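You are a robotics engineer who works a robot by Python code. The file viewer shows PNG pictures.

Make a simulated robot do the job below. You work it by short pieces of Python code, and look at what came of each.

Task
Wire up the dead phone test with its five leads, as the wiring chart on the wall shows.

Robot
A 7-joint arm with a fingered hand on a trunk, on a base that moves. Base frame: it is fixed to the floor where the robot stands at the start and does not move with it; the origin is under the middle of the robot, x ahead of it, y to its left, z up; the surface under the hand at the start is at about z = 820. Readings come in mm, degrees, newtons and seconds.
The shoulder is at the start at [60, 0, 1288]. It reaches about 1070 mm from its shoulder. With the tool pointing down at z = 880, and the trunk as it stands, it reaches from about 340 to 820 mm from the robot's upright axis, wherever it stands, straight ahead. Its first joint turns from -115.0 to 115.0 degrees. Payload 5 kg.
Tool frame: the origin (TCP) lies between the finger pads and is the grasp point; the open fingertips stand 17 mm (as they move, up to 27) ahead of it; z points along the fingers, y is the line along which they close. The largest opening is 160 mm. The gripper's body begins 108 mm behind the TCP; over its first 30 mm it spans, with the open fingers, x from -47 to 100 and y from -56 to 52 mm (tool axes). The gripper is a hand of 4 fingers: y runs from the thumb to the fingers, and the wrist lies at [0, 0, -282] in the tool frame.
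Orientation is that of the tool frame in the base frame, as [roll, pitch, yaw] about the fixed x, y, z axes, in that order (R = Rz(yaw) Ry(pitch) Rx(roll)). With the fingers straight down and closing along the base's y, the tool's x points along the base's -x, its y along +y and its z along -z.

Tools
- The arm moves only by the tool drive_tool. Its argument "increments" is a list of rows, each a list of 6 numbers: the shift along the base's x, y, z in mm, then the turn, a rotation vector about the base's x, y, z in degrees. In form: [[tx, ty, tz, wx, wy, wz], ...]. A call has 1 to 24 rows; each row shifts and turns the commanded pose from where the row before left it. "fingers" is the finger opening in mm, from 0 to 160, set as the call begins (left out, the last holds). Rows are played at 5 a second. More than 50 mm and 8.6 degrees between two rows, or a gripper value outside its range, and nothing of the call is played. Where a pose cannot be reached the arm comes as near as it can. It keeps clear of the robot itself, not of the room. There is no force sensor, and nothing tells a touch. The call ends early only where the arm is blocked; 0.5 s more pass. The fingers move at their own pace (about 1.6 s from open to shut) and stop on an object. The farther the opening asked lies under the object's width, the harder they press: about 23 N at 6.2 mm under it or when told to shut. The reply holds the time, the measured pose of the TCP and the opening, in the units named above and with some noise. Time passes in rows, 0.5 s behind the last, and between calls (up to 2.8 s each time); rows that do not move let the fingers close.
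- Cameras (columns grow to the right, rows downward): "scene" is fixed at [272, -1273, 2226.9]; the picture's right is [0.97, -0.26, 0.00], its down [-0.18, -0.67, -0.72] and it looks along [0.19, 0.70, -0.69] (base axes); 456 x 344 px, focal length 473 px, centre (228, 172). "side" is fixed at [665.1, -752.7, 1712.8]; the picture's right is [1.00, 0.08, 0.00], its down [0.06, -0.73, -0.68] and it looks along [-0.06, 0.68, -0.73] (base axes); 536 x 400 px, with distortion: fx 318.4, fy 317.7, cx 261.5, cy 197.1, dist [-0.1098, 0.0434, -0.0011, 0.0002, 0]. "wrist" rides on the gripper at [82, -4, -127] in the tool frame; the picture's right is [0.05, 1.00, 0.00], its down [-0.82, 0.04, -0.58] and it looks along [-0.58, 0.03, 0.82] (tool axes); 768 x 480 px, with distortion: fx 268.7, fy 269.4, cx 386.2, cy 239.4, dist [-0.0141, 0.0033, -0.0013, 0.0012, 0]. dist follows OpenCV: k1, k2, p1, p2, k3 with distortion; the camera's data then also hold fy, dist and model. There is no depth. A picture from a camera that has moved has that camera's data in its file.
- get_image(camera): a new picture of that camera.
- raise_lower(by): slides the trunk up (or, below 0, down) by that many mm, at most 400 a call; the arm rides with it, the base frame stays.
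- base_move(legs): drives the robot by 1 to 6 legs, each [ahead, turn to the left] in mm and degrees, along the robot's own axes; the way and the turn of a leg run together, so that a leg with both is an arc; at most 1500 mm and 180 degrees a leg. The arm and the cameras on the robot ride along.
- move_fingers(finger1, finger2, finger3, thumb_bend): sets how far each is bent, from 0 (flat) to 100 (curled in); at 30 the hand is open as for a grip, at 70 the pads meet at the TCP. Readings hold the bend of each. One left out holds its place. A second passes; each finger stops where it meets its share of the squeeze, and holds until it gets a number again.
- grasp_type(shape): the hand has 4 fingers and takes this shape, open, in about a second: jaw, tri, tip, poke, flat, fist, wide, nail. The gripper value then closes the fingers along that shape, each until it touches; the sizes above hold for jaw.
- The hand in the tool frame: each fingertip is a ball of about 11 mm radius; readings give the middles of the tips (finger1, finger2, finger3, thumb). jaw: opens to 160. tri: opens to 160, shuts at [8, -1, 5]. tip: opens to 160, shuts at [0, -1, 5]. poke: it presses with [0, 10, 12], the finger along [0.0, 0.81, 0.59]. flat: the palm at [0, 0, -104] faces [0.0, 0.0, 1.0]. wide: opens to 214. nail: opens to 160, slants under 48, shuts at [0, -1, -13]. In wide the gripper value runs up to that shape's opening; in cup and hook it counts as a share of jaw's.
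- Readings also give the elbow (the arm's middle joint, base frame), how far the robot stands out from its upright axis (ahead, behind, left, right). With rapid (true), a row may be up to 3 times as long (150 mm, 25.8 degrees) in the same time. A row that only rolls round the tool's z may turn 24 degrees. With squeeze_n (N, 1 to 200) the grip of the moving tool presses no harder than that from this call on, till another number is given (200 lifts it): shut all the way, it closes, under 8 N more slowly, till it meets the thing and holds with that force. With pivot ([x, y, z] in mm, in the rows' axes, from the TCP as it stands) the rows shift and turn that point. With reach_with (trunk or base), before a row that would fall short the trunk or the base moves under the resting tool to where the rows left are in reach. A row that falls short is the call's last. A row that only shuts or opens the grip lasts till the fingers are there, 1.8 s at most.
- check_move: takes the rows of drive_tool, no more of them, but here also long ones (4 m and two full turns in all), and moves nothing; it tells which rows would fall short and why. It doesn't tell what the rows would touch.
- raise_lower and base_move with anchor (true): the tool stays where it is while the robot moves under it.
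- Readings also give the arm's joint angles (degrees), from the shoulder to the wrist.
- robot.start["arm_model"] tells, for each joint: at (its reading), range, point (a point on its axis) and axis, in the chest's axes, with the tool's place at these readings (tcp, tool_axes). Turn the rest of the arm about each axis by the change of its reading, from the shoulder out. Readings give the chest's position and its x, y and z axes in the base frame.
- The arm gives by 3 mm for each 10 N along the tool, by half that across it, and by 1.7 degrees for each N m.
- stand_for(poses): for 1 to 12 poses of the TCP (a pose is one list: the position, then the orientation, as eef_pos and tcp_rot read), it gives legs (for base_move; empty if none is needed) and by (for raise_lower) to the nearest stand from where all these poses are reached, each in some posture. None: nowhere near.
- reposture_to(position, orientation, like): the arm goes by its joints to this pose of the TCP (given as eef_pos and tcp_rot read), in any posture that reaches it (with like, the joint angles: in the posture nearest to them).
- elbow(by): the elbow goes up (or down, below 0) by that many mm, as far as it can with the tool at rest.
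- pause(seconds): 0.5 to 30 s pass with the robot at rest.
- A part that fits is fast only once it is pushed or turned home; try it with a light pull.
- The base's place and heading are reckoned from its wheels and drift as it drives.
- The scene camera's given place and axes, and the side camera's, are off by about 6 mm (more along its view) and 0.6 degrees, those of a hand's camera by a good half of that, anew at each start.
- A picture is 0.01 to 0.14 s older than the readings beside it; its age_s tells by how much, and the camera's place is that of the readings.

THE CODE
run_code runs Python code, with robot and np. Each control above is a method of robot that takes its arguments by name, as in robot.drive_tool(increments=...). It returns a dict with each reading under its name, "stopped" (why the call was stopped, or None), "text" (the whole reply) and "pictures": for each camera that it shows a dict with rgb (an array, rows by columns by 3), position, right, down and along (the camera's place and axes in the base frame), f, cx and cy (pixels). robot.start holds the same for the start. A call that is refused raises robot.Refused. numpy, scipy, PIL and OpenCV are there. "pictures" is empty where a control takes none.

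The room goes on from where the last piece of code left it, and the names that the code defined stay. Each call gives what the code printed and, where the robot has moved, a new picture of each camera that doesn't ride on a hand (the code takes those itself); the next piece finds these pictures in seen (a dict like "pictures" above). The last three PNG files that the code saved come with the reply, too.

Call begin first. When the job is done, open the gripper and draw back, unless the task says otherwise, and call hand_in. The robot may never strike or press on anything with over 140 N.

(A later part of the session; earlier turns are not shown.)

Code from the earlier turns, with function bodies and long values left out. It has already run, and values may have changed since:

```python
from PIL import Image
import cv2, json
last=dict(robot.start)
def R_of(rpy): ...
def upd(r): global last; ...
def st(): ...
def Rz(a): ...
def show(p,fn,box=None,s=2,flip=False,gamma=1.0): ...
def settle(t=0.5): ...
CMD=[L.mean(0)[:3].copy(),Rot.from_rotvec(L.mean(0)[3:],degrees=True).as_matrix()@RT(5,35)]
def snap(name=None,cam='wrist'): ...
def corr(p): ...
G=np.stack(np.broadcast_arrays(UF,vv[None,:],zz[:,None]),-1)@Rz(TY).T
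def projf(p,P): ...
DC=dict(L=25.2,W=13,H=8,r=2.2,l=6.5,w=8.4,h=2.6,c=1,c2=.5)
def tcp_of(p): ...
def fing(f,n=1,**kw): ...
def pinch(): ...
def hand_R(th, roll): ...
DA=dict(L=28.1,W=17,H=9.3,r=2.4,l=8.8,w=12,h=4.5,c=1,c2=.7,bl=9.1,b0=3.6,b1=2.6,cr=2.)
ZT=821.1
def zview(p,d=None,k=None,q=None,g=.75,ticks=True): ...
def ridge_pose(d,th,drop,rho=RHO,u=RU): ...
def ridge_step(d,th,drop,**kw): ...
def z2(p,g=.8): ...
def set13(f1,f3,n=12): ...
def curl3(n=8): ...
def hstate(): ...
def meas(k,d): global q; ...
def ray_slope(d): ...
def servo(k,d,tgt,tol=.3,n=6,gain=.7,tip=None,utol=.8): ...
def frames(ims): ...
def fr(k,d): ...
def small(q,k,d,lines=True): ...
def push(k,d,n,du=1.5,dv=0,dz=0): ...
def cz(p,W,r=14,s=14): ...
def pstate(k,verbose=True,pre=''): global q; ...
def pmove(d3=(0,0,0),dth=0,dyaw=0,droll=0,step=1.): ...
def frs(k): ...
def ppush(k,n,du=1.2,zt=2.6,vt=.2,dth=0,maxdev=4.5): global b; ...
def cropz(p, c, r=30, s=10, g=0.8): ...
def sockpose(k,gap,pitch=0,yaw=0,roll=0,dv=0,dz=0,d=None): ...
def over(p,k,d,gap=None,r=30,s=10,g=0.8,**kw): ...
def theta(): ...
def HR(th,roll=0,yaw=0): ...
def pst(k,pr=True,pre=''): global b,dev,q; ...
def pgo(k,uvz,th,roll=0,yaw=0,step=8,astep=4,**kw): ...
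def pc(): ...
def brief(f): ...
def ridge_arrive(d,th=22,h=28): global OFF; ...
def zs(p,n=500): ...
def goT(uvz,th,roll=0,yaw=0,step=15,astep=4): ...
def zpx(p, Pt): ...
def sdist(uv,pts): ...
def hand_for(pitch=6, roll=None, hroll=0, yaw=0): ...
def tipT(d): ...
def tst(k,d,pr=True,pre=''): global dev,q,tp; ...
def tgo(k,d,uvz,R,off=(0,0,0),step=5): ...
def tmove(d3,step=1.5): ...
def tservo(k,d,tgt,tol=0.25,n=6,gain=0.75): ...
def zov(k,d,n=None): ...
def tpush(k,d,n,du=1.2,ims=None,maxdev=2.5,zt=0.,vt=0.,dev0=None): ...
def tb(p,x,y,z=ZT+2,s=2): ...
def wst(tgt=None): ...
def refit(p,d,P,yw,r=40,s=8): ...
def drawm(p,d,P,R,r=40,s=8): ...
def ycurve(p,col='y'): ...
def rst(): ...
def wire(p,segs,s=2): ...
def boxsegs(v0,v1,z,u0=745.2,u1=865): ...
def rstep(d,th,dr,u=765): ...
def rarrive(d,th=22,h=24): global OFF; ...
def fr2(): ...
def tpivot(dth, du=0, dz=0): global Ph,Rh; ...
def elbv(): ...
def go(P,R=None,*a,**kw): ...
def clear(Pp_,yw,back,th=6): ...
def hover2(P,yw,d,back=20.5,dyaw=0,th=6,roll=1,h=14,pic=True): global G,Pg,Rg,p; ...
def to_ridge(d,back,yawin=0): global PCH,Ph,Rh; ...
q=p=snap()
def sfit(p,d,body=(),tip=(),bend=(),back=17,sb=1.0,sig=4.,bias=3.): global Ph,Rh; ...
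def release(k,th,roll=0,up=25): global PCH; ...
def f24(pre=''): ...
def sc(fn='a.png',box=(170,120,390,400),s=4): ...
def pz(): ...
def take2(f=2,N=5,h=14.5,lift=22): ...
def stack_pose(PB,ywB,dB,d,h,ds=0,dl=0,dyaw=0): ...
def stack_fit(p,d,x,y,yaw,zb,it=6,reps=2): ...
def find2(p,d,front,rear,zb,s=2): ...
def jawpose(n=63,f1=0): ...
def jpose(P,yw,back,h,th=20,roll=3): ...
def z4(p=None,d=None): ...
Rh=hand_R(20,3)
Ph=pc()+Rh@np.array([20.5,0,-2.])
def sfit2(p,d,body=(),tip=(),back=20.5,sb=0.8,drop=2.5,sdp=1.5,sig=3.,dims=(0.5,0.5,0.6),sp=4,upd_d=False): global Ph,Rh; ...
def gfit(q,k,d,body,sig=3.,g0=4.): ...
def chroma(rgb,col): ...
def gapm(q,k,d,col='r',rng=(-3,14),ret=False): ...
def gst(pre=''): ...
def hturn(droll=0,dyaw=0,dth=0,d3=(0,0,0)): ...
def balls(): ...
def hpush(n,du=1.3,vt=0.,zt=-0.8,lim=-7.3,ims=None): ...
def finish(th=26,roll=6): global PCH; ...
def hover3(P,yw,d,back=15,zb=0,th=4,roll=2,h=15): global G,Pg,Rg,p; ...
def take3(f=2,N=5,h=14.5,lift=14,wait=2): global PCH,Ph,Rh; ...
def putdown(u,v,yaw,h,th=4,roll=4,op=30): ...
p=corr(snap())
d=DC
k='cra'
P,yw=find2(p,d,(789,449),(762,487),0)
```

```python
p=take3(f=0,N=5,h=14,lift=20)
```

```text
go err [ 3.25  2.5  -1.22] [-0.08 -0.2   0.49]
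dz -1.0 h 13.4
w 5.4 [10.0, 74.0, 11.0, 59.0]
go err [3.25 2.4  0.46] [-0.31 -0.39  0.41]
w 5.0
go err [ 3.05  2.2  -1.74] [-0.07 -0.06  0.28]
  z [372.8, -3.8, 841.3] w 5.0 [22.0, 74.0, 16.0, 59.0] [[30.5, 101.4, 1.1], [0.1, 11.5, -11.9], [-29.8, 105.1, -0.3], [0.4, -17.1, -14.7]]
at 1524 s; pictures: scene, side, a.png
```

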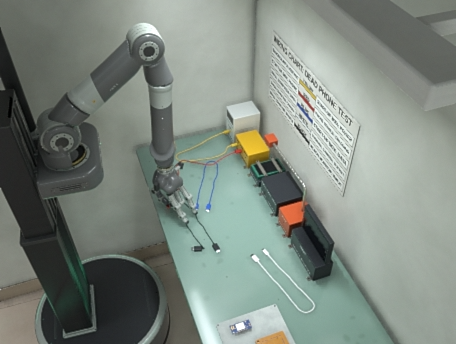

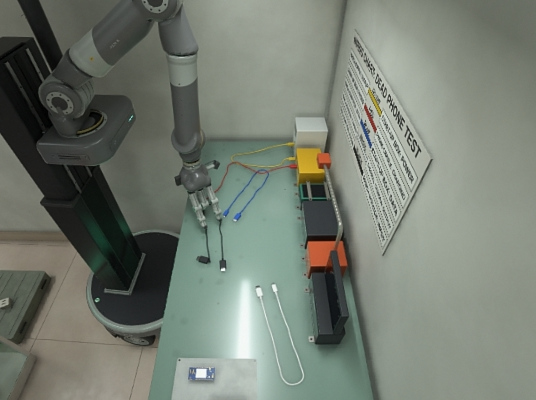

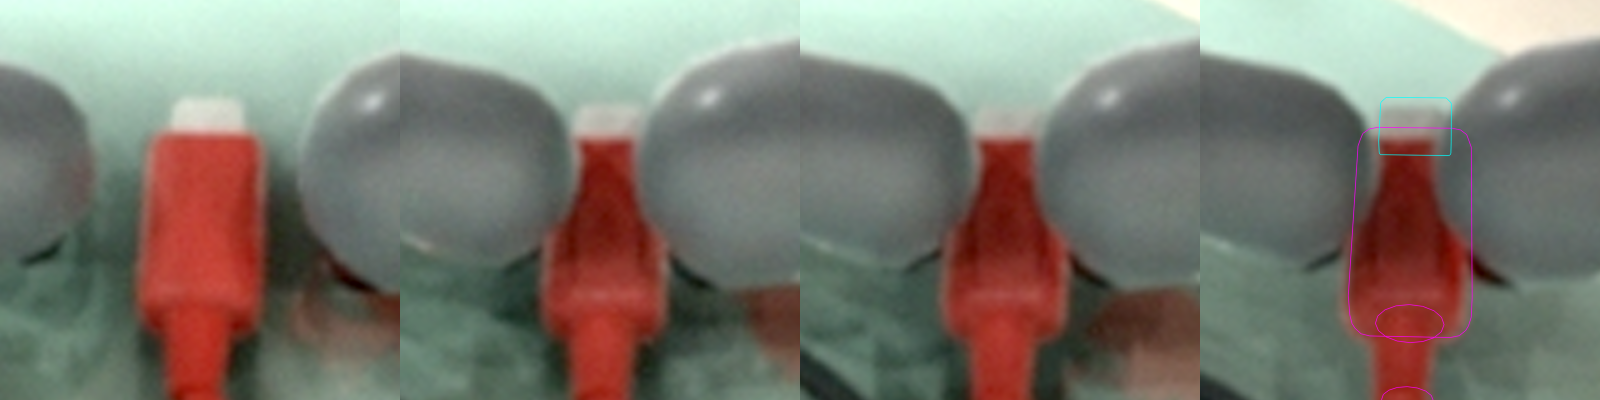

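```python
goT((400,-40,880),4,2.5,-135,step=12)
goT((480,-85,885),4,2.5,-115,step=15)
goT((548,-122,875),4,2.5,-112,step=15); settle(); f24()
p=corr(snap()); show(p,'w.png',None,2,True)
```

```text
go err [ 3.89  1.66 -1.54] [ 0.09 -0.03  0.47]
 1528.8 [22.0, 74.0, 16.0, 59.0] [  0.1  11.5 -11.9] [  0.4 -17.1 -14.7] gap 4.7
at 1529 s; pictures: scene, side, w.png
```

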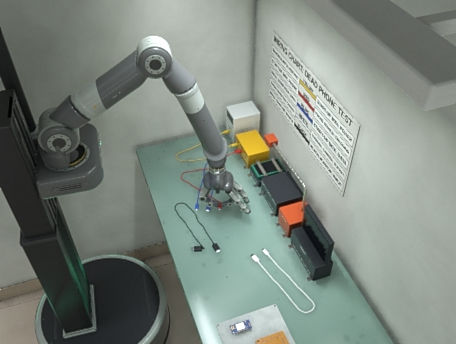

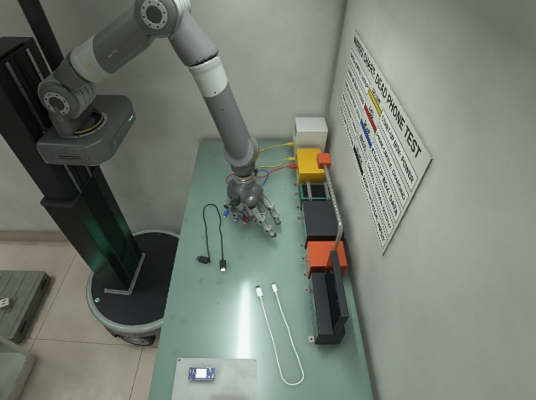

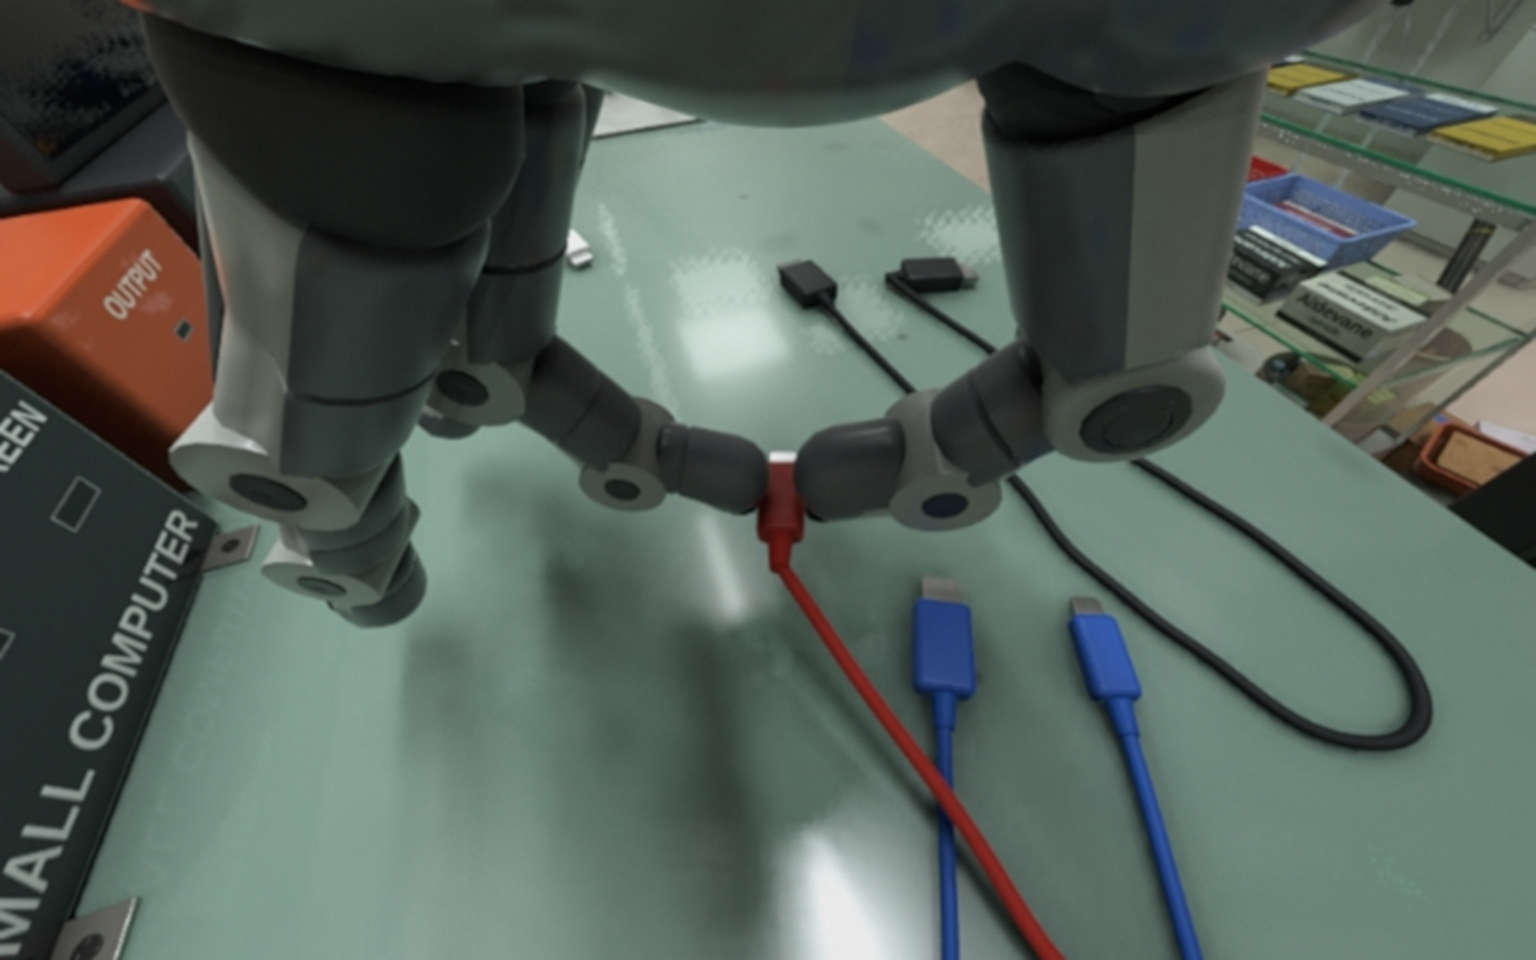

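```python
def stack1(PB,ywB,dB,d,ds=-2,dyaw=0,wig=8):
    global SP,p
    p=corr(snap()); off=tcp_of(p)[0]-CMD[0]
    Rw=Rz(ywB+dyaw); Rs=Rw@hand_R(G['th'],max(G['roll'],2.5)).T
    Pw=np.array([PB[0],PB[1],ZT+dB['H']+d['H']/2])+Rz(ywB)@np.array([ds,0,0])
    go(Pw+[0,0,16]-Rw[:,0]*wig-Rs@Ph-off,Rs,step=10); go(Pw+[0,0,12]-Rs@Ph-off,Rs,step=4); settle()
    p=corr(snap()); Pt,Rt=tcp_of(p); print('rel',(Rw.T@(Pt+Rt@Ph-Pw)).round(1)); f24()
    SP=dict(Pw=Pw,Rw=Rw,Rs=Rs,e0=Pt-CMD[0],zb=dB['H'])
    Image.fromarray(np.hstack([drawm(p,dB,PB,Rz(ywB),r=45,s=6),cv2.resize(zview(p,d),(540,540),interpolation=cv2.INTER_AREA)])).save('b.png')
def stack2(op,dl=0,hs=(5,2,0.3)):
    global p
    Pw,Rw,Rs,e0=SP['Pw']+SP['Rw'][:,1]*dl,SP['Rw'],SP['Rs'],SP['e0']; ims=[]
    for h in hs:
        go(Pw+[0,0,h]-Rs@Ph-e0,Rs,step=3); settle(); p=corr(snap()); Pt,Rt=tcp_of(p)
        print(h,(Rw.T@(Pt+Rt@Ph-Pw)).round(1),last['width'])
    ims.append(z4(p))
    fing(op,n=5); settle(); p=corr(snap()); ims.append(z4(p))
    Image.fromarray(np.hstack(ims)).save('a.png'); show(p,'w.png',None,2,True)
Ph=pinch()+Rh@np.array([13.3,0.5,-11.]); DC.update(W=12.6,H=7.6)
PB,ywB=find2(p,DA,(943,601),(945,688),0)
stack1(PB,ywB,DA,d,ds=-4)
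```

```text
click [516.6 -49.1 829.7] -114.5 len 26.3
plug [516.62 -49.36 825.2 ] yaw -113.8 e 3.3
go err [ 3.79  2.06 -1.97] [-0.16 -0.36  0.57]
go err [ 3.42  2.68 -0.67] [-0.12 -0.27  0.46]
rel [-1.6  0.1 11.4]
 1531.7 [22.0, 74.0, 16.0, 59.0] [  0.1  11.5 -11.9] [  0.4 -17.1 -14.7] gap 4.7
at 1532 s; pictures: scene, side, b.png
```

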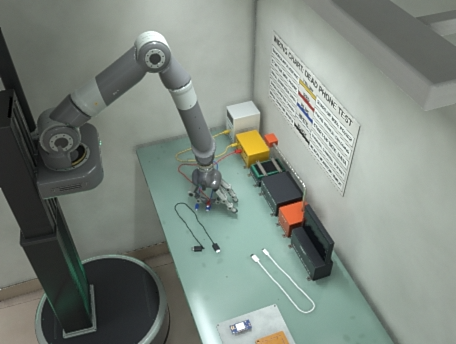

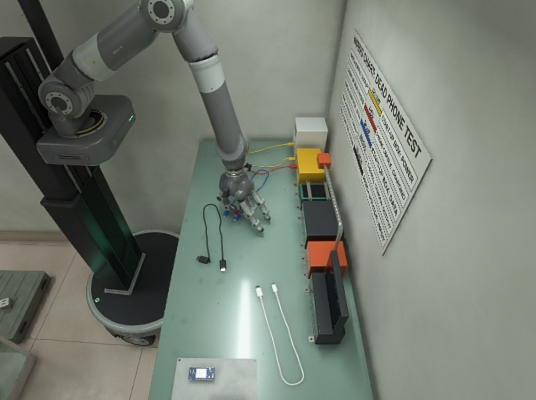

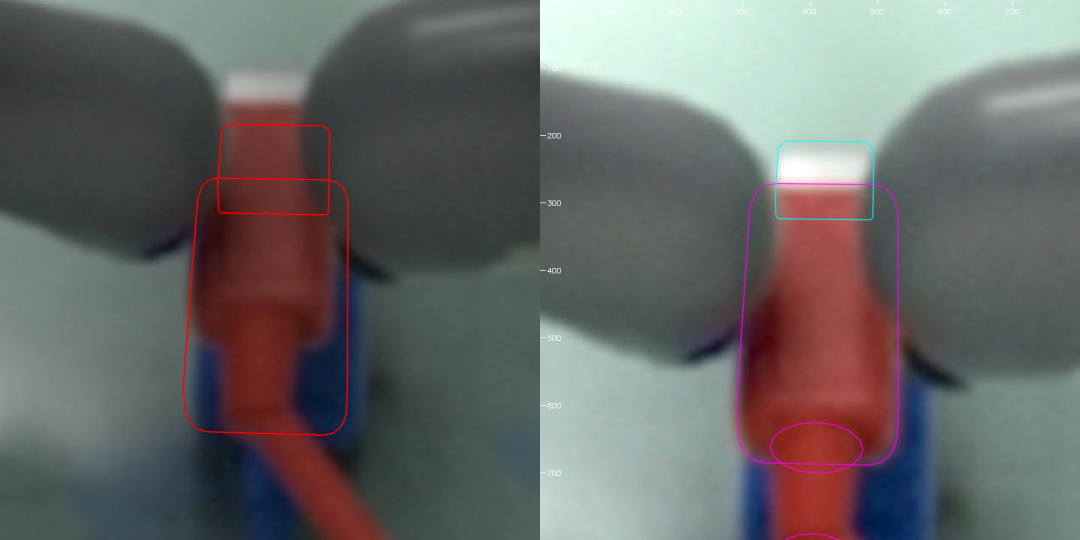

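```python
stack2(21,dl=-1.1)
```

```text
go err [ 4.78  1.78 -0.07] [-0.12 -0.27  0.46]
5 [ 1.4 -0.4  8.6] 5.0
go err [ 2.98  2.08 -2.37] [-0.12 -0.27  0.46]
2 [-0.1  0.5  4.7] 5.0
go err [ 3.48  2.68 -0.57] [-0.12 -0.27  0.46]
0.3 [1.5 1.1 1.7] 5.0
at 1538 s; pictures: scene, side, a.png, w.png
```

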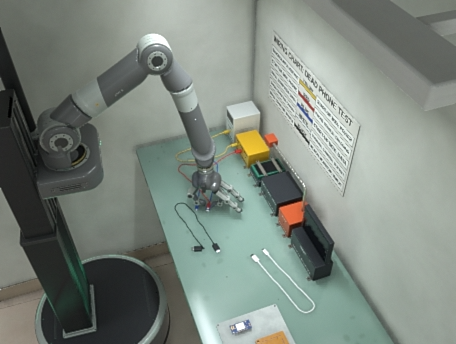

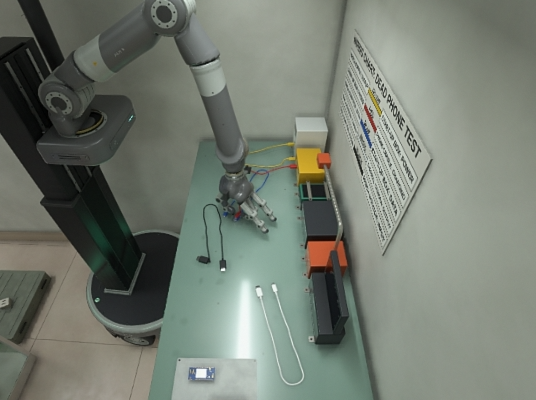

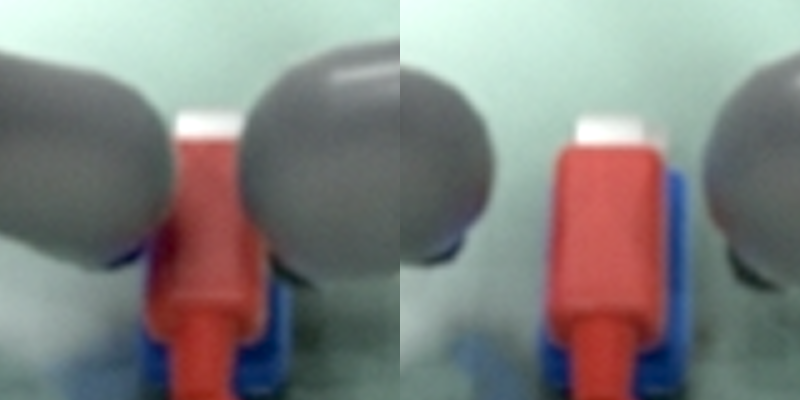

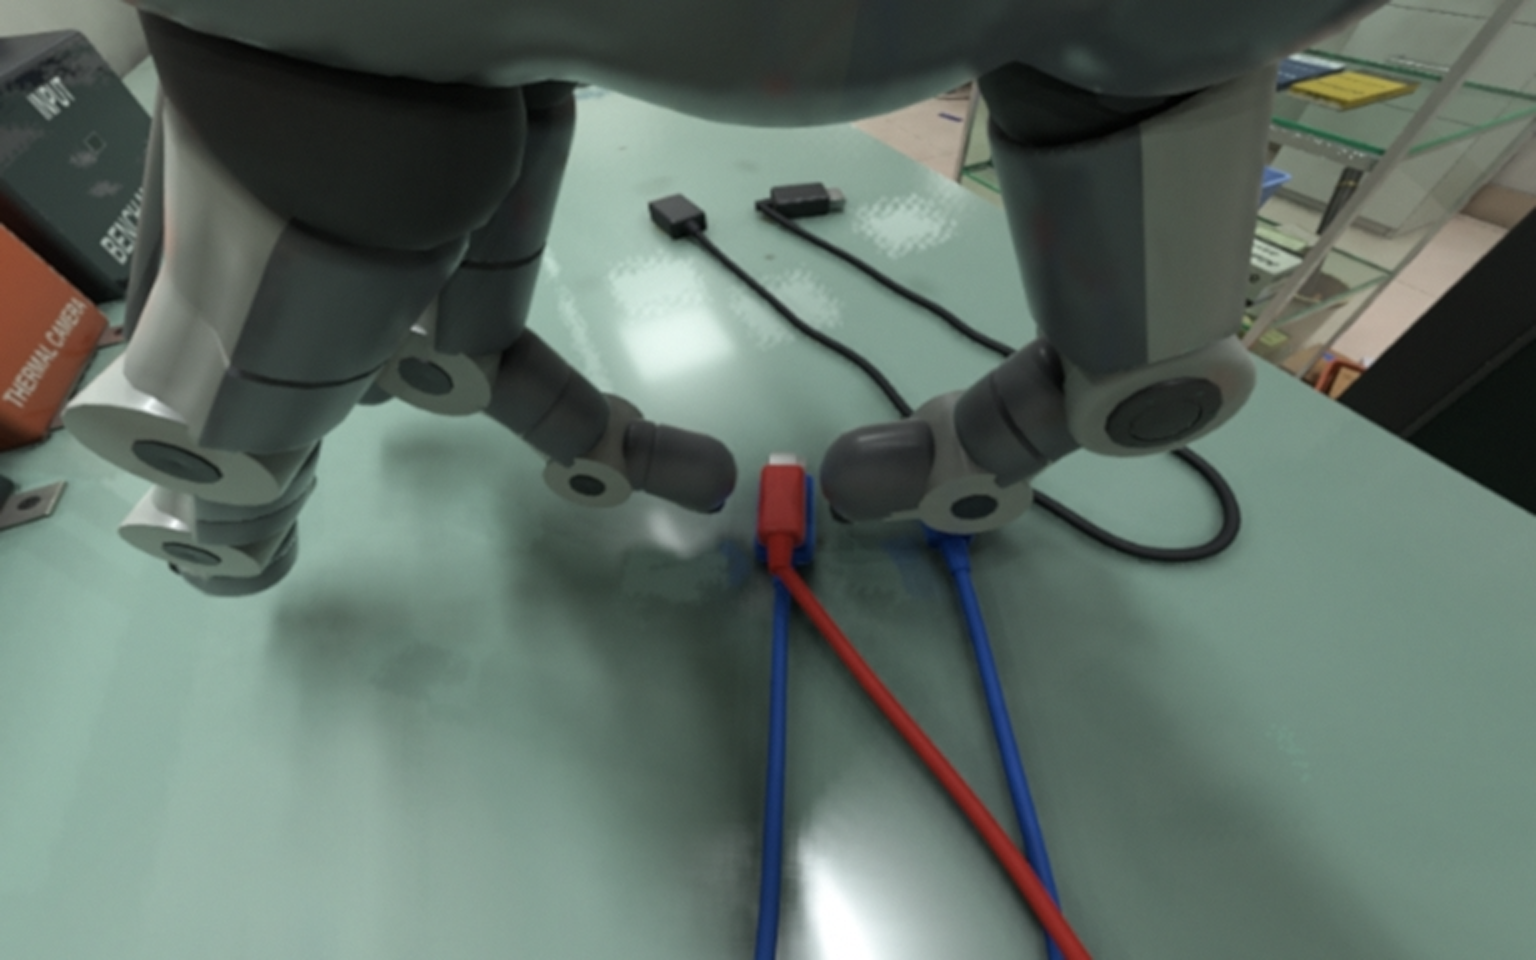

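```python
def regrip1(P,yw,d,zb,back,n=65,th=10,roll=1):
    global p,RG
    go(CMD[0]+[0,0,40],CMD[1],step=8); jawpose(n)
    Pg,Rg=jpose(P,yw,back,16,th,roll); go(Pg+[0,0,10],Rg,step=10); go(Pg,Rg,step=4); settle(); p=corr(snap())
    P2,yw2,e=stack_fit(p,d,P[0],P[1],yw,zb); off=tcp_of(p)[0]-CMD[0]; print(P2-P,yw2-yw,e,'off',off); st()
    RG=dict(P=P2,yw=yw2,back=back,th=th,roll=roll,off=off,zb=zb)
    Image.fromarray(np.hstack([drawm(p,d,P2,Rz(yw2),r=40,s=6),cv2.resize(np.ascontiguousarray(p['rgb'][::-1,::-1]),(768,480))])).save('b.png')
def shift(pa,pb,c,r=(9,9),sr=6):
    # subpixel shift of the patch round raw pixel c
    A=cv2.resize(pa['rgb'].astype(np.float32),None,fx=4,fy=4,interpolation=cv2.INTER_CUBIC); B=cv2.resize(pb['rgb'].astype(np.float32),None,fx=4,fy=4,interpolation=cv2.INTER_CUBIC)
    x,y=int(c[0]*4),int(c[1]*4); T=A[y-r[1]*4:y+r[1]*4,x-r[0]*4:x+r[0]*4]; S=B[y-(r[1]+sr)*4:y+(r[1]+sr)*4,x-(r[0]+sr)*4:x+(r[0]+sr)*4]
    m=cv2.matchTemplate(S,T,cv2.TM_CCOEFF_NORMED); j,i=np.unravel_index(m.argmax(),m.shape)
    f_=lambda a,b_,c_:0.5*(a-c_)/(a-2*b_+c_+1e-9)
    di=f_(*m[j,i-1:i+2]) if 0<i<m.shape[1]-1 else 0; dj=f_(*m[j-1:j+2,i]) if 0<j<m.shape[0]-1 else 0
    return np.array([i+di-sr*4,j+dj-sr*4])/4
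def regrip2(hmin=-1.5):
    global p
    P,yw,off=RG['P'],RG['yw'],RG['off']; pose=lambda h:jpose(P,yw,RG['back'],h,RG['th'],RG['roll'])
    Pg,Rg=pose(8); go(Pg-off,Rg,step=4); settle(); p=corr(snap())
    P2,yw2,e=stack_fit(p,d,P[0],P[1],yw,RG['zb']); Pt,Rt=tcp_of(p); rel=Rz(yw2).T@(Pt+Rt@pc()-P2); print('at 8:',rel.round(1),round(yw2-yw,1))
    base=CMD[0]-Rz(yw)@np.array([np.clip(rel[0]+RG['back'],-2.5,2.5),np.clip(rel[1],-2.5,2.5),0])
    go(base+[0,0,-2],Rg,step=2); settle(); p0=snap(); c=projf(p,(P2+Rz(yw2)@[-2,0,d['H']/2])[None])[0]+[0,2]; h=6; tot=0; slow=0
    while h>hmin:
        h-=1; go(base+[0,0,h-8],Rg,step=1); settle(); p1=snap(); s=shift(p0,p1,c,r=(10,9)); c=c+s; p0=p1; tot+=s[1]
        print('h %g dy %.2f dx %.2f'%(h,s[1],s[0]),end=' | ')
        slow=slow+1 if s[1]<0.4 else 0
        if slow>=2: break
    hc=6-tot/1.0; print('\ncontact est',round(hc,1),'cmd',h); RG.update(base=base,h=h,hc=hc,Rg=Rg); p=p1
    Image.fromarray(zview(p)).save('a.png')
P,yw=find2(p,d,(783,465),(781,532),8.6)
regrip1(P,yw,d,8.6,back=19.5)
```

```text
click [517.5 -46.8 837.3] -113.1 len 23.0
plug [517.64 -47.21 833.3 ] yaw -112.8 e 6.3
go err [ 4.28  2.68 -2.07] [-0.12 -0.27  0.46]
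  z [524.1, -33.2, 872.2] w 138.6 [0.0, 65.0, 94.0, 65.0] [[30.0, 127.1, -17.0], [-0.7, 20.6, 6.0], [-30.9, -27.6, -38.8], [-0.6, -22.9, 4.1]]
go err [3.84 3.17 0.34] [-0.29 -0.18  0.18]
go err [ 2.64  3.47 -1.06] [-0.2  -0.22  0.18]
[-0.4   0.36  0.  ] 0.20880577915380627 5.680445183637343 off [ 2.76  0.18 -1.01]
t 1553.8 pos [528.5, -24.5, 853.1] rot [178.7, 10.1, 67.1] w 138.6 J [-15.5, 52.7, -14.7, 111.2, 0.2, 24.3, 16.7] elb [382.0, 79.4, 1488.6] chest [-0.1, 0.0, 1283.4]
at 1554 s; pictures: scene, side, b.png
```

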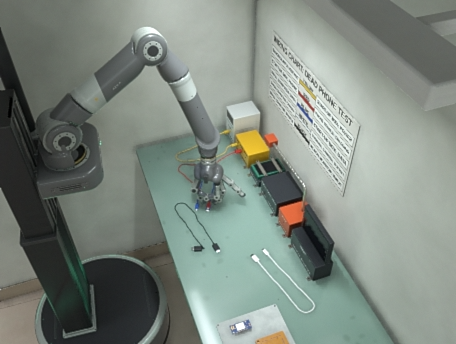

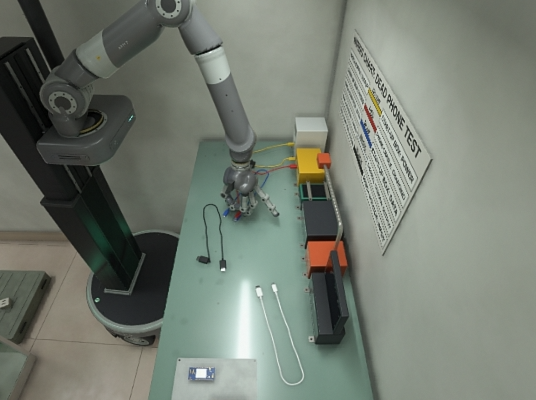

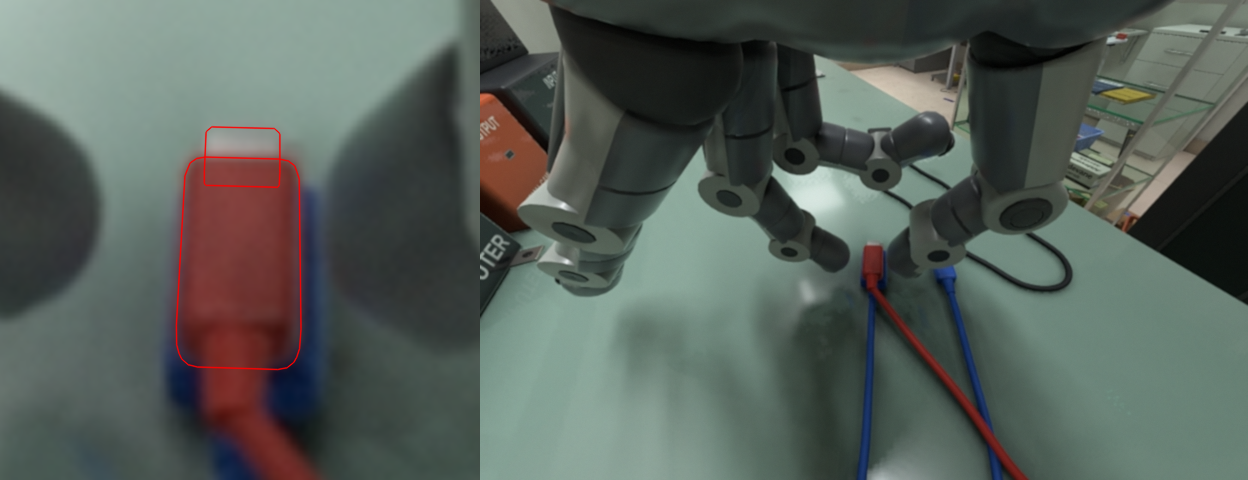

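```python
curl3(4); regrip2()
```

```text
curl3 1  z [528.5, -24.5, 853.1] w 138.6 [0.0, 65.0, 100.0, 65.0] [[30.0, 127.1, -17.0], [-0.7, 20.6, 6.0], [-30.8, -24.3, -52.7], [-0.6, -22.9, 4.1]]
at 8: [-18.8  -0.7   7.4] 0.2
h 5 dy 1.33 dx 0.00 | h 4 dy 2.58 dx 0.03 | h 3 dy -0.06 dx -0.03 | h 2 dy 0.31 dx -0.09 | 
contact est 1.8 cmd 2
at 1561 s; pictures: scene, side, a.png
```

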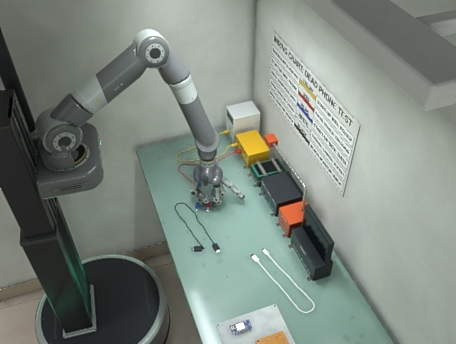

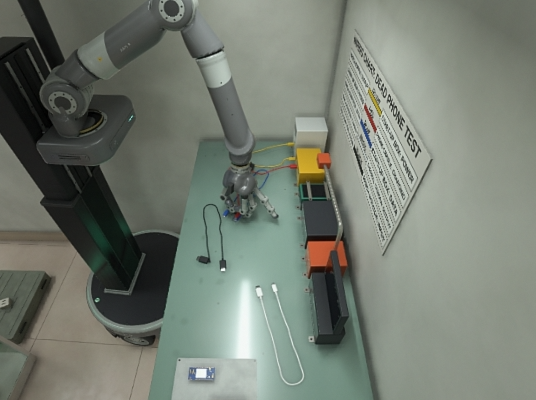

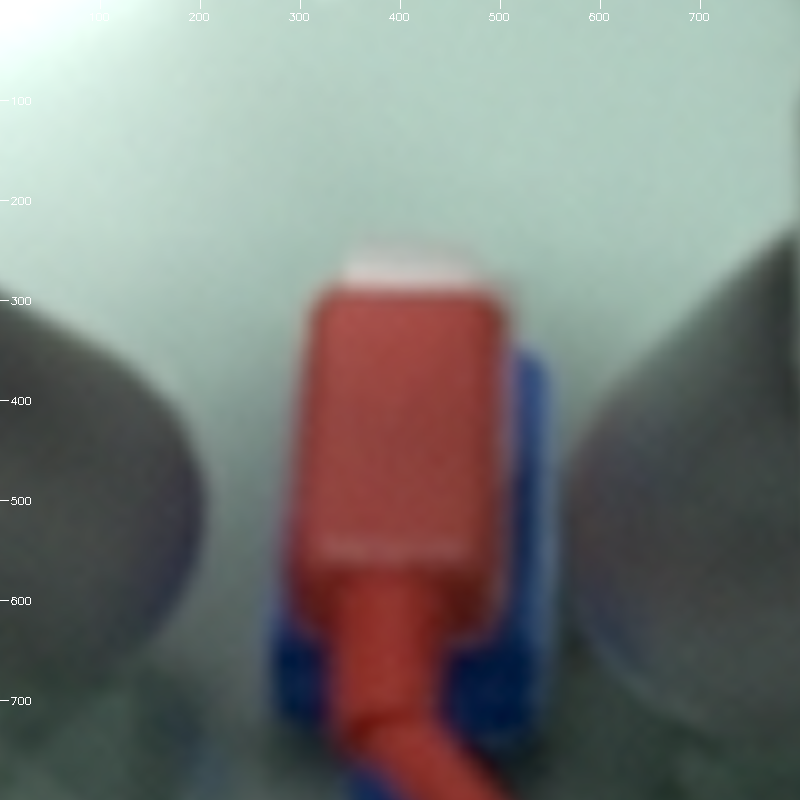

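```python
def pzz(): 
    P_=np.array(last['eef_pos']); R_=R_of(last['tcp_rot']); return (P_+R_@pc())[2]-ZT
print('pz',pzz()); c=np.array([378.,246]); p0=snap()
for h in (1,0,-1):
    go(RG['base']+[0,0,h-8],RG['Rg'],step=1); settle(); p1=snap(); s=shift(p0,p1,c,r=(10,9)); print(h,s.round(2),round(pzz(),1),last['fingertips'][1],last['fingertips'][3])
```

```text
pz 14.540176630080282
1 [0.05 1.03] 13.9 [-0.7, 20.6, 6.0] [-0.6, -22.9, 4.1]
0 [-0.1   1.11] 14.1 [-0.7, 20.6, 6.0] [-0.6, -22.9, 4.1]
go err [3.65 2.31 0.12] [-0.22  0.    0.53]
-1 [1.77 2.8 ] 13.7 [0.1, 20.4, 7.1] [-0.1, -24.3, 2.1]
at 1564 s; pictures: scene, side
```

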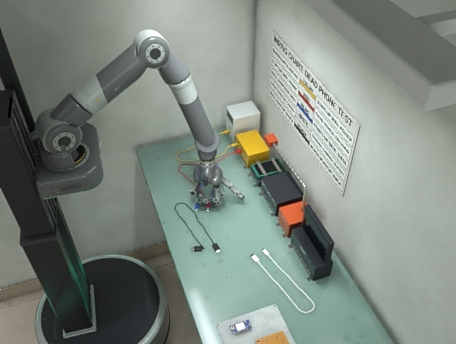

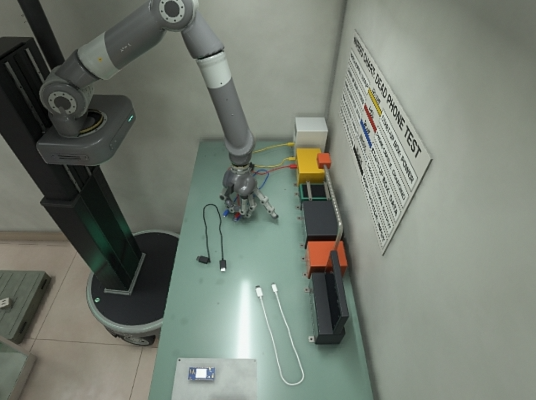

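```python
ims=[]
go(RG['base']+[0,0,2-8],RG['Rg'],step=1); settle(); print(pzz()); ims.append(z4())
upd(robot.move_fingers(finger2=68,thumb_bend=68)); f24(); ims.append(z4())
upd(robot.move_fingers(finger2=69,thumb_bend=69)); f24(); ims.append(z4())
go(CMD[0]+[0,0,6],CMD[1],step=2); settle(); f24(); ims.append(z4())
Image.fromarray(np.hstack(ims)).save('a.png')
```

```text
go err [ 1.45  4.11 -0.58] [-0.26 -0.09  0.45]
14.38521716313005
 1567.1 [0.0, 68.0, 100.0, 67.0] [-0.3 13.7  6. ] [  0.1 -17.6   3.6] gap 7.4
 1568.7 [0.0, 69.0, 100.0, 66.0] [-0.6 12.9  5.4] [  0.3 -18.9   3.7] gap 7.9
 1570.9 [0.0, 67.0, 100.0, 69.0] [-0.1 13.6  7.9] [  0.2 -17.3   5.5] gap 7.0
at 1571 s; pictures: scene, side, a.png
```

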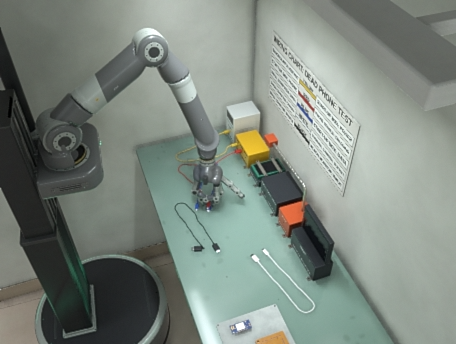

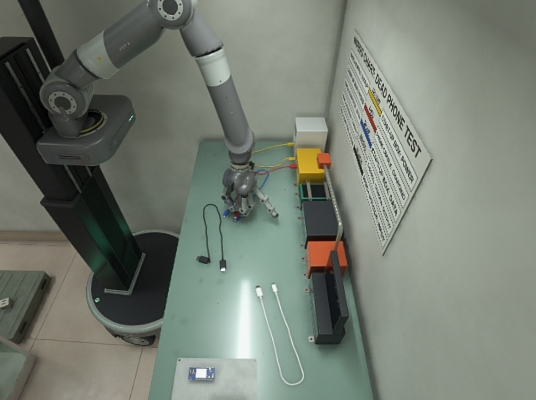

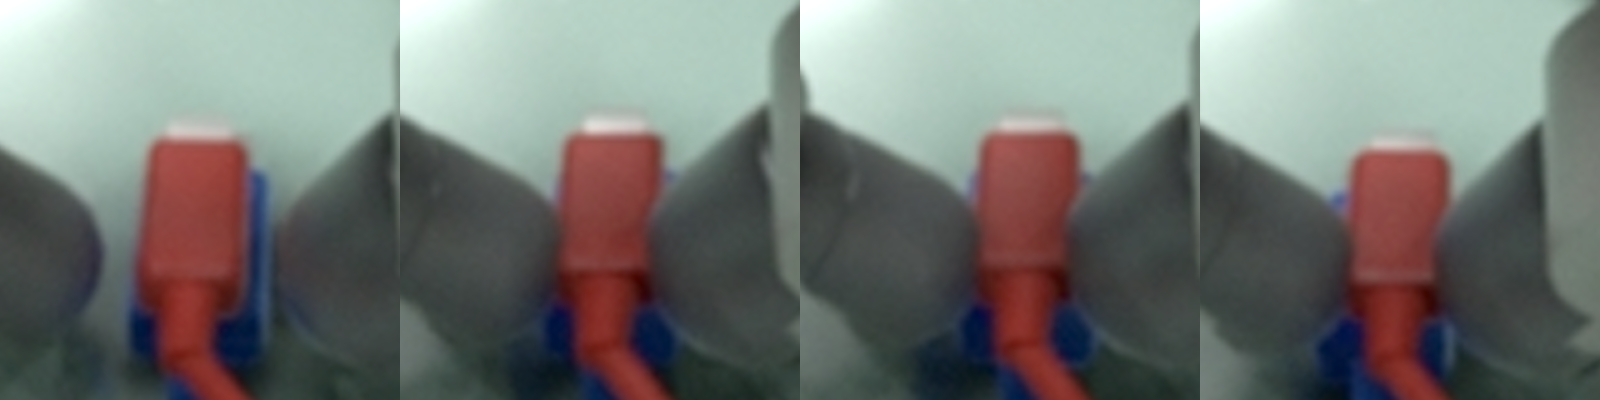

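```python
ims=[]
go(CMD[0]+[0,0,8],CMD[1],step=3); settle(); f24(); ims.append(z4())
upd(robot.move_fingers(finger2=70,thumb_bend=70)); f24(); ims.append(z4())
upd(robot.pause(seconds=3)); f24(); p=snap(); ims.append(z4(p))
Image.fromarray(np.hstack(ims)).save('a.png')
PCH=pc(); Rh=hand_R(10,1); Ph=pc()+Rh@np.array([19.5,0,-1.5])
Image.fromarray(np.hstack([zview(p),zview(p,d)])).save('b.png')
```

```text
go err [ 2.05  3.51 -0.08] [-0.2  -0.22  0.37]
 1572.3 [0.0, 65.0, 100.0, 70.0] [-0.7 17.8  9. ] [ -0.6 -11.6   3.8] gap 5.9
 1573.2 [0.0, 67.0, 100.0, 70.0] [-0.8 16.3  8.6] [  0.1 -15.4   4.7] gap 8.0
 1576.2 [0.0, 65.0, 100.0, 70.0] [ 0.2 19.3  9. ] [  0.3 -12.    4.1] gap 7.7
at 1576 s; pictures: scene, side, a.png, b.png
```

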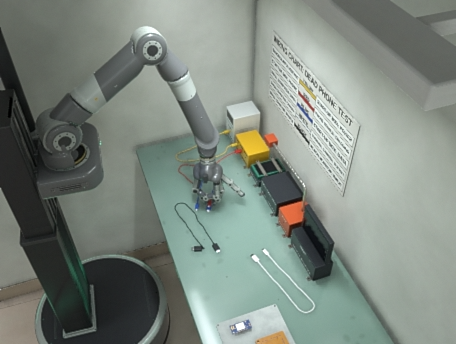

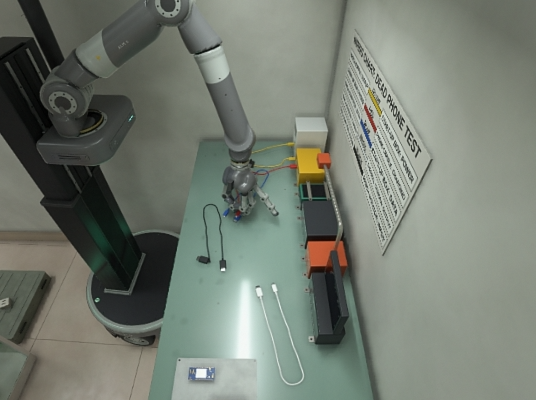

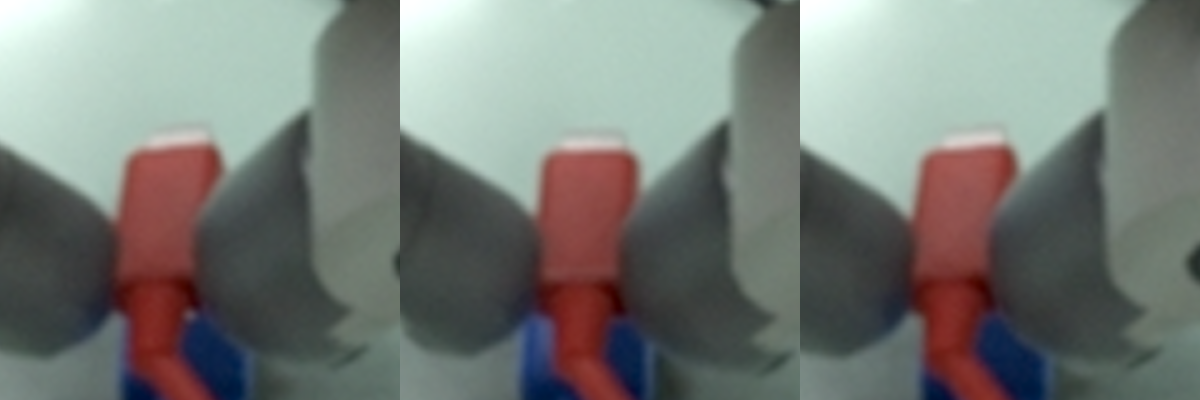

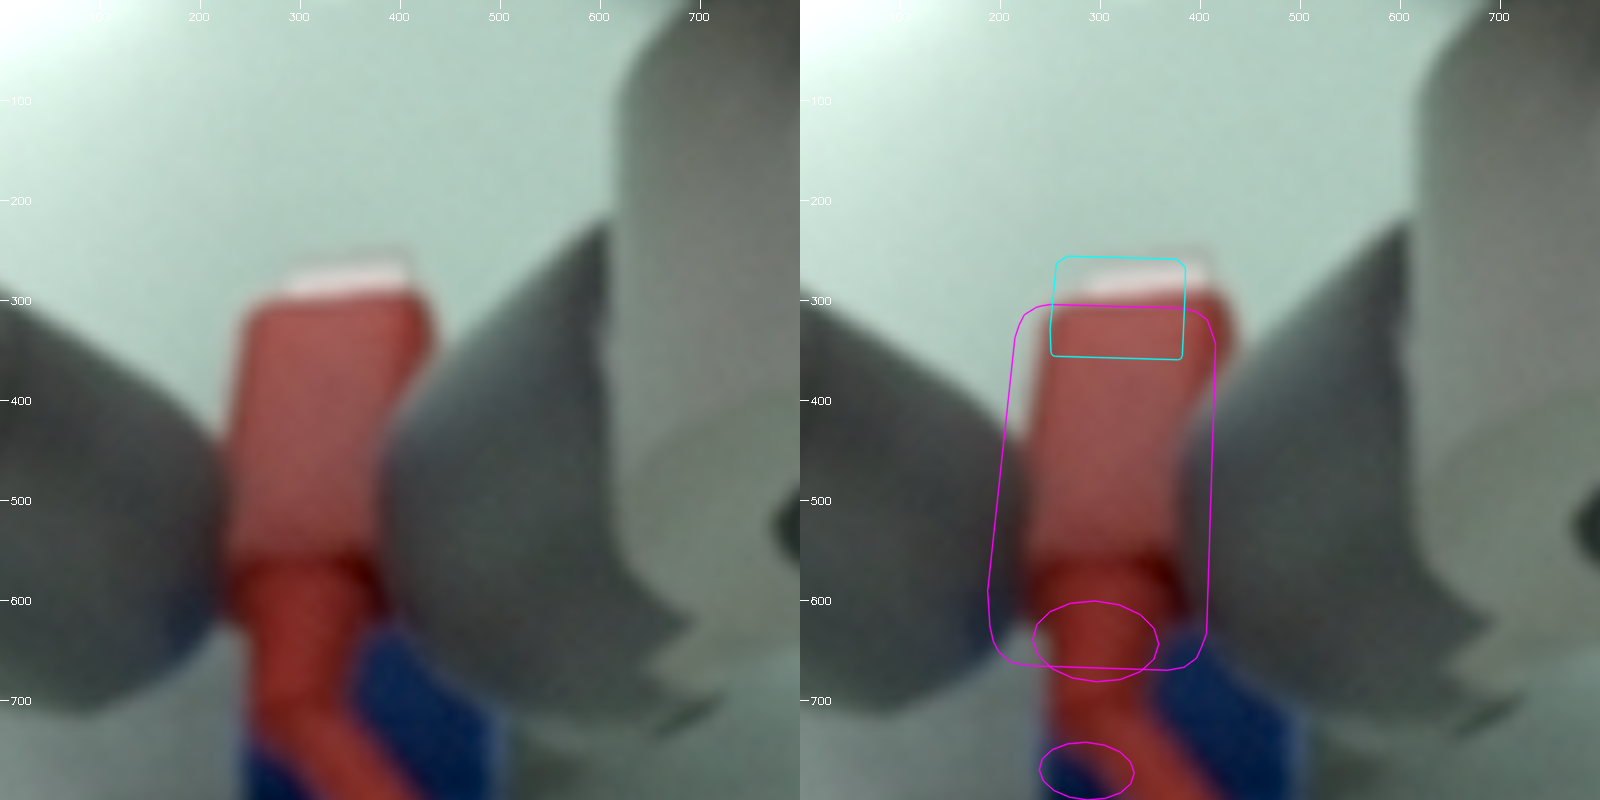

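```python
def watch(n=8):
    for i in range(n):
        upd(robot.pause(seconds=0.5)); f=np.array(last['fingertips']); print('(%.1f %.1f|%.1f %.1f)'%(f[1,1],f[1,2],f[3,1],f[3,2]),end=' ')
    print(last['bend'])
watch(12)
```

```text
(19.3 9.0|-12.0 4.1) (19.3 9.0|-12.0 4.1) (19.3 9.0|-12.0 4.1) (19.3 9.0|-12.0 4.1) (19.3 9.0|-12.0 4.1) (19.3 9.0|-12.0 4.1) (19.3 9.0|-12.0 4.1) (19.3 9.0|-12.0 4.1) (19.3 9.0|-12.0 4.1) (19.3 9.0|-12.0 4.1) (19.3 9.0|-12.0 4.1) (19.3 9.0|-12.0 4.1) [0.0, 65.0, 100.0, 70.0]
at 1582 s; pictures: scene, side
```

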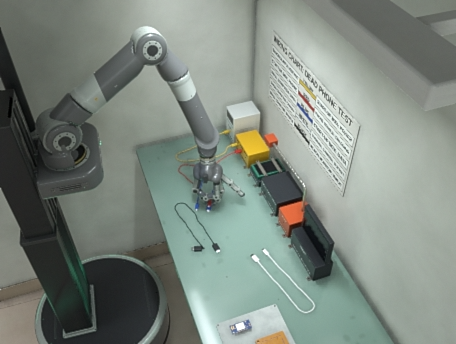

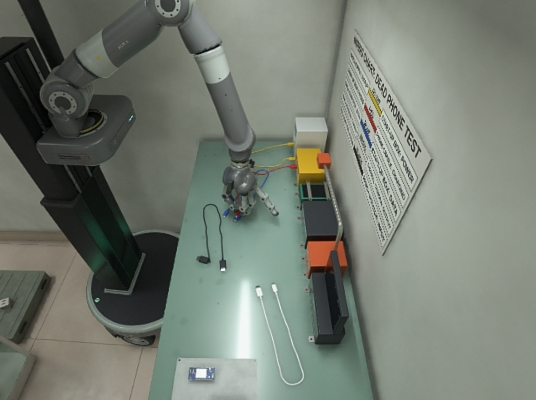

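```python
Rh=hand_R(11,8); Ph=pc()+Rh@np.array([19.5,0,-1.])
sfit2(p,d,body=[(290,298),(340,294),(400,289),(252,310),(425,305),(237,370),(228,430),(437,340),(235,627),(385,622)],tip=[(287,285),(408,275)],back=19.5,sb=1.2,drop=1,dims=(.5,.5,1.))
PCH=pc()
goT((525,-85,885),12,roll=3,yaw=-110,step=10)
goT((600,-50,895),12,roll=5,yaw=-55,step=15,astep=5)
goT((670,-5,885),14,roll=8,yaw=0,step=15,astep=5); settle(); f24(); st()
RI=hand_for(pitch=1,roll=0)
tgo(k,d,[-22,0,1],RI,step=8); tst(k,d); watch(4)
Image.fromarray(zov(k,d)).save('b.png'); show(q,'w.png',None,1.2,True); sc(box=(170,110,340,260),s=4)
```

```text
res [ 1.  0.  1.  1. -1. -1. -1.  0.  1. -1. -5. -4.] sd [0.91 0.16 0.86 2.23 2.24 0.88 0.22 0.43 0.71] dims {'W': np.float64(12.3), 'H': np.float64(7.75), 'L': np.float64(24.8)}
shoulder rel pinch [20.91 -1.17 -0.17] hand tilt,roll,yaw rel plug [16.32 10.48  1.51]
go err [ 2.51  1.25 -3.11] [ 0.02 -0.24  0.29]
 1589.7 [0.0, 65.0, 100.0, 70.0] [ 0.2 19.3  9. ] [  0.3 -12.    4.1] gap 7.7
t 1589.7 pos [670.8, 49.8, 890.4] rot [171.7, 13.9, -176.7] w 127.7 J [20.7, 56.1, 27.1, 100.5, -45.5, 20.7, -69.0] elb [384.4, -102.1, 1467.3] chest [-0.2, 0.0, 1283.4]
go err [ 3.7   2.98 -0.11] [-0.04  0.04  0.44]
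 tip [-18.55   1.91   0.99] dev [ 3.45  1.91 -0.01] rpy [ 0.  -0.9  0.5] f3 35.7 n 17 [0.2, 19.3, 9.0] [0.3, -12.0, 4.1]
(19.3 9.0|-12.0 4.1) (19.3 9.0|-12.0 4.1) (19.3 9.0|-12.0 4.1) (19.3 9.0|-12.0 4.1) [0.0, 65.0, 100.0, 70.0]
at 1594 s; pictures: scene, side, b.png, w.png, a.png
```

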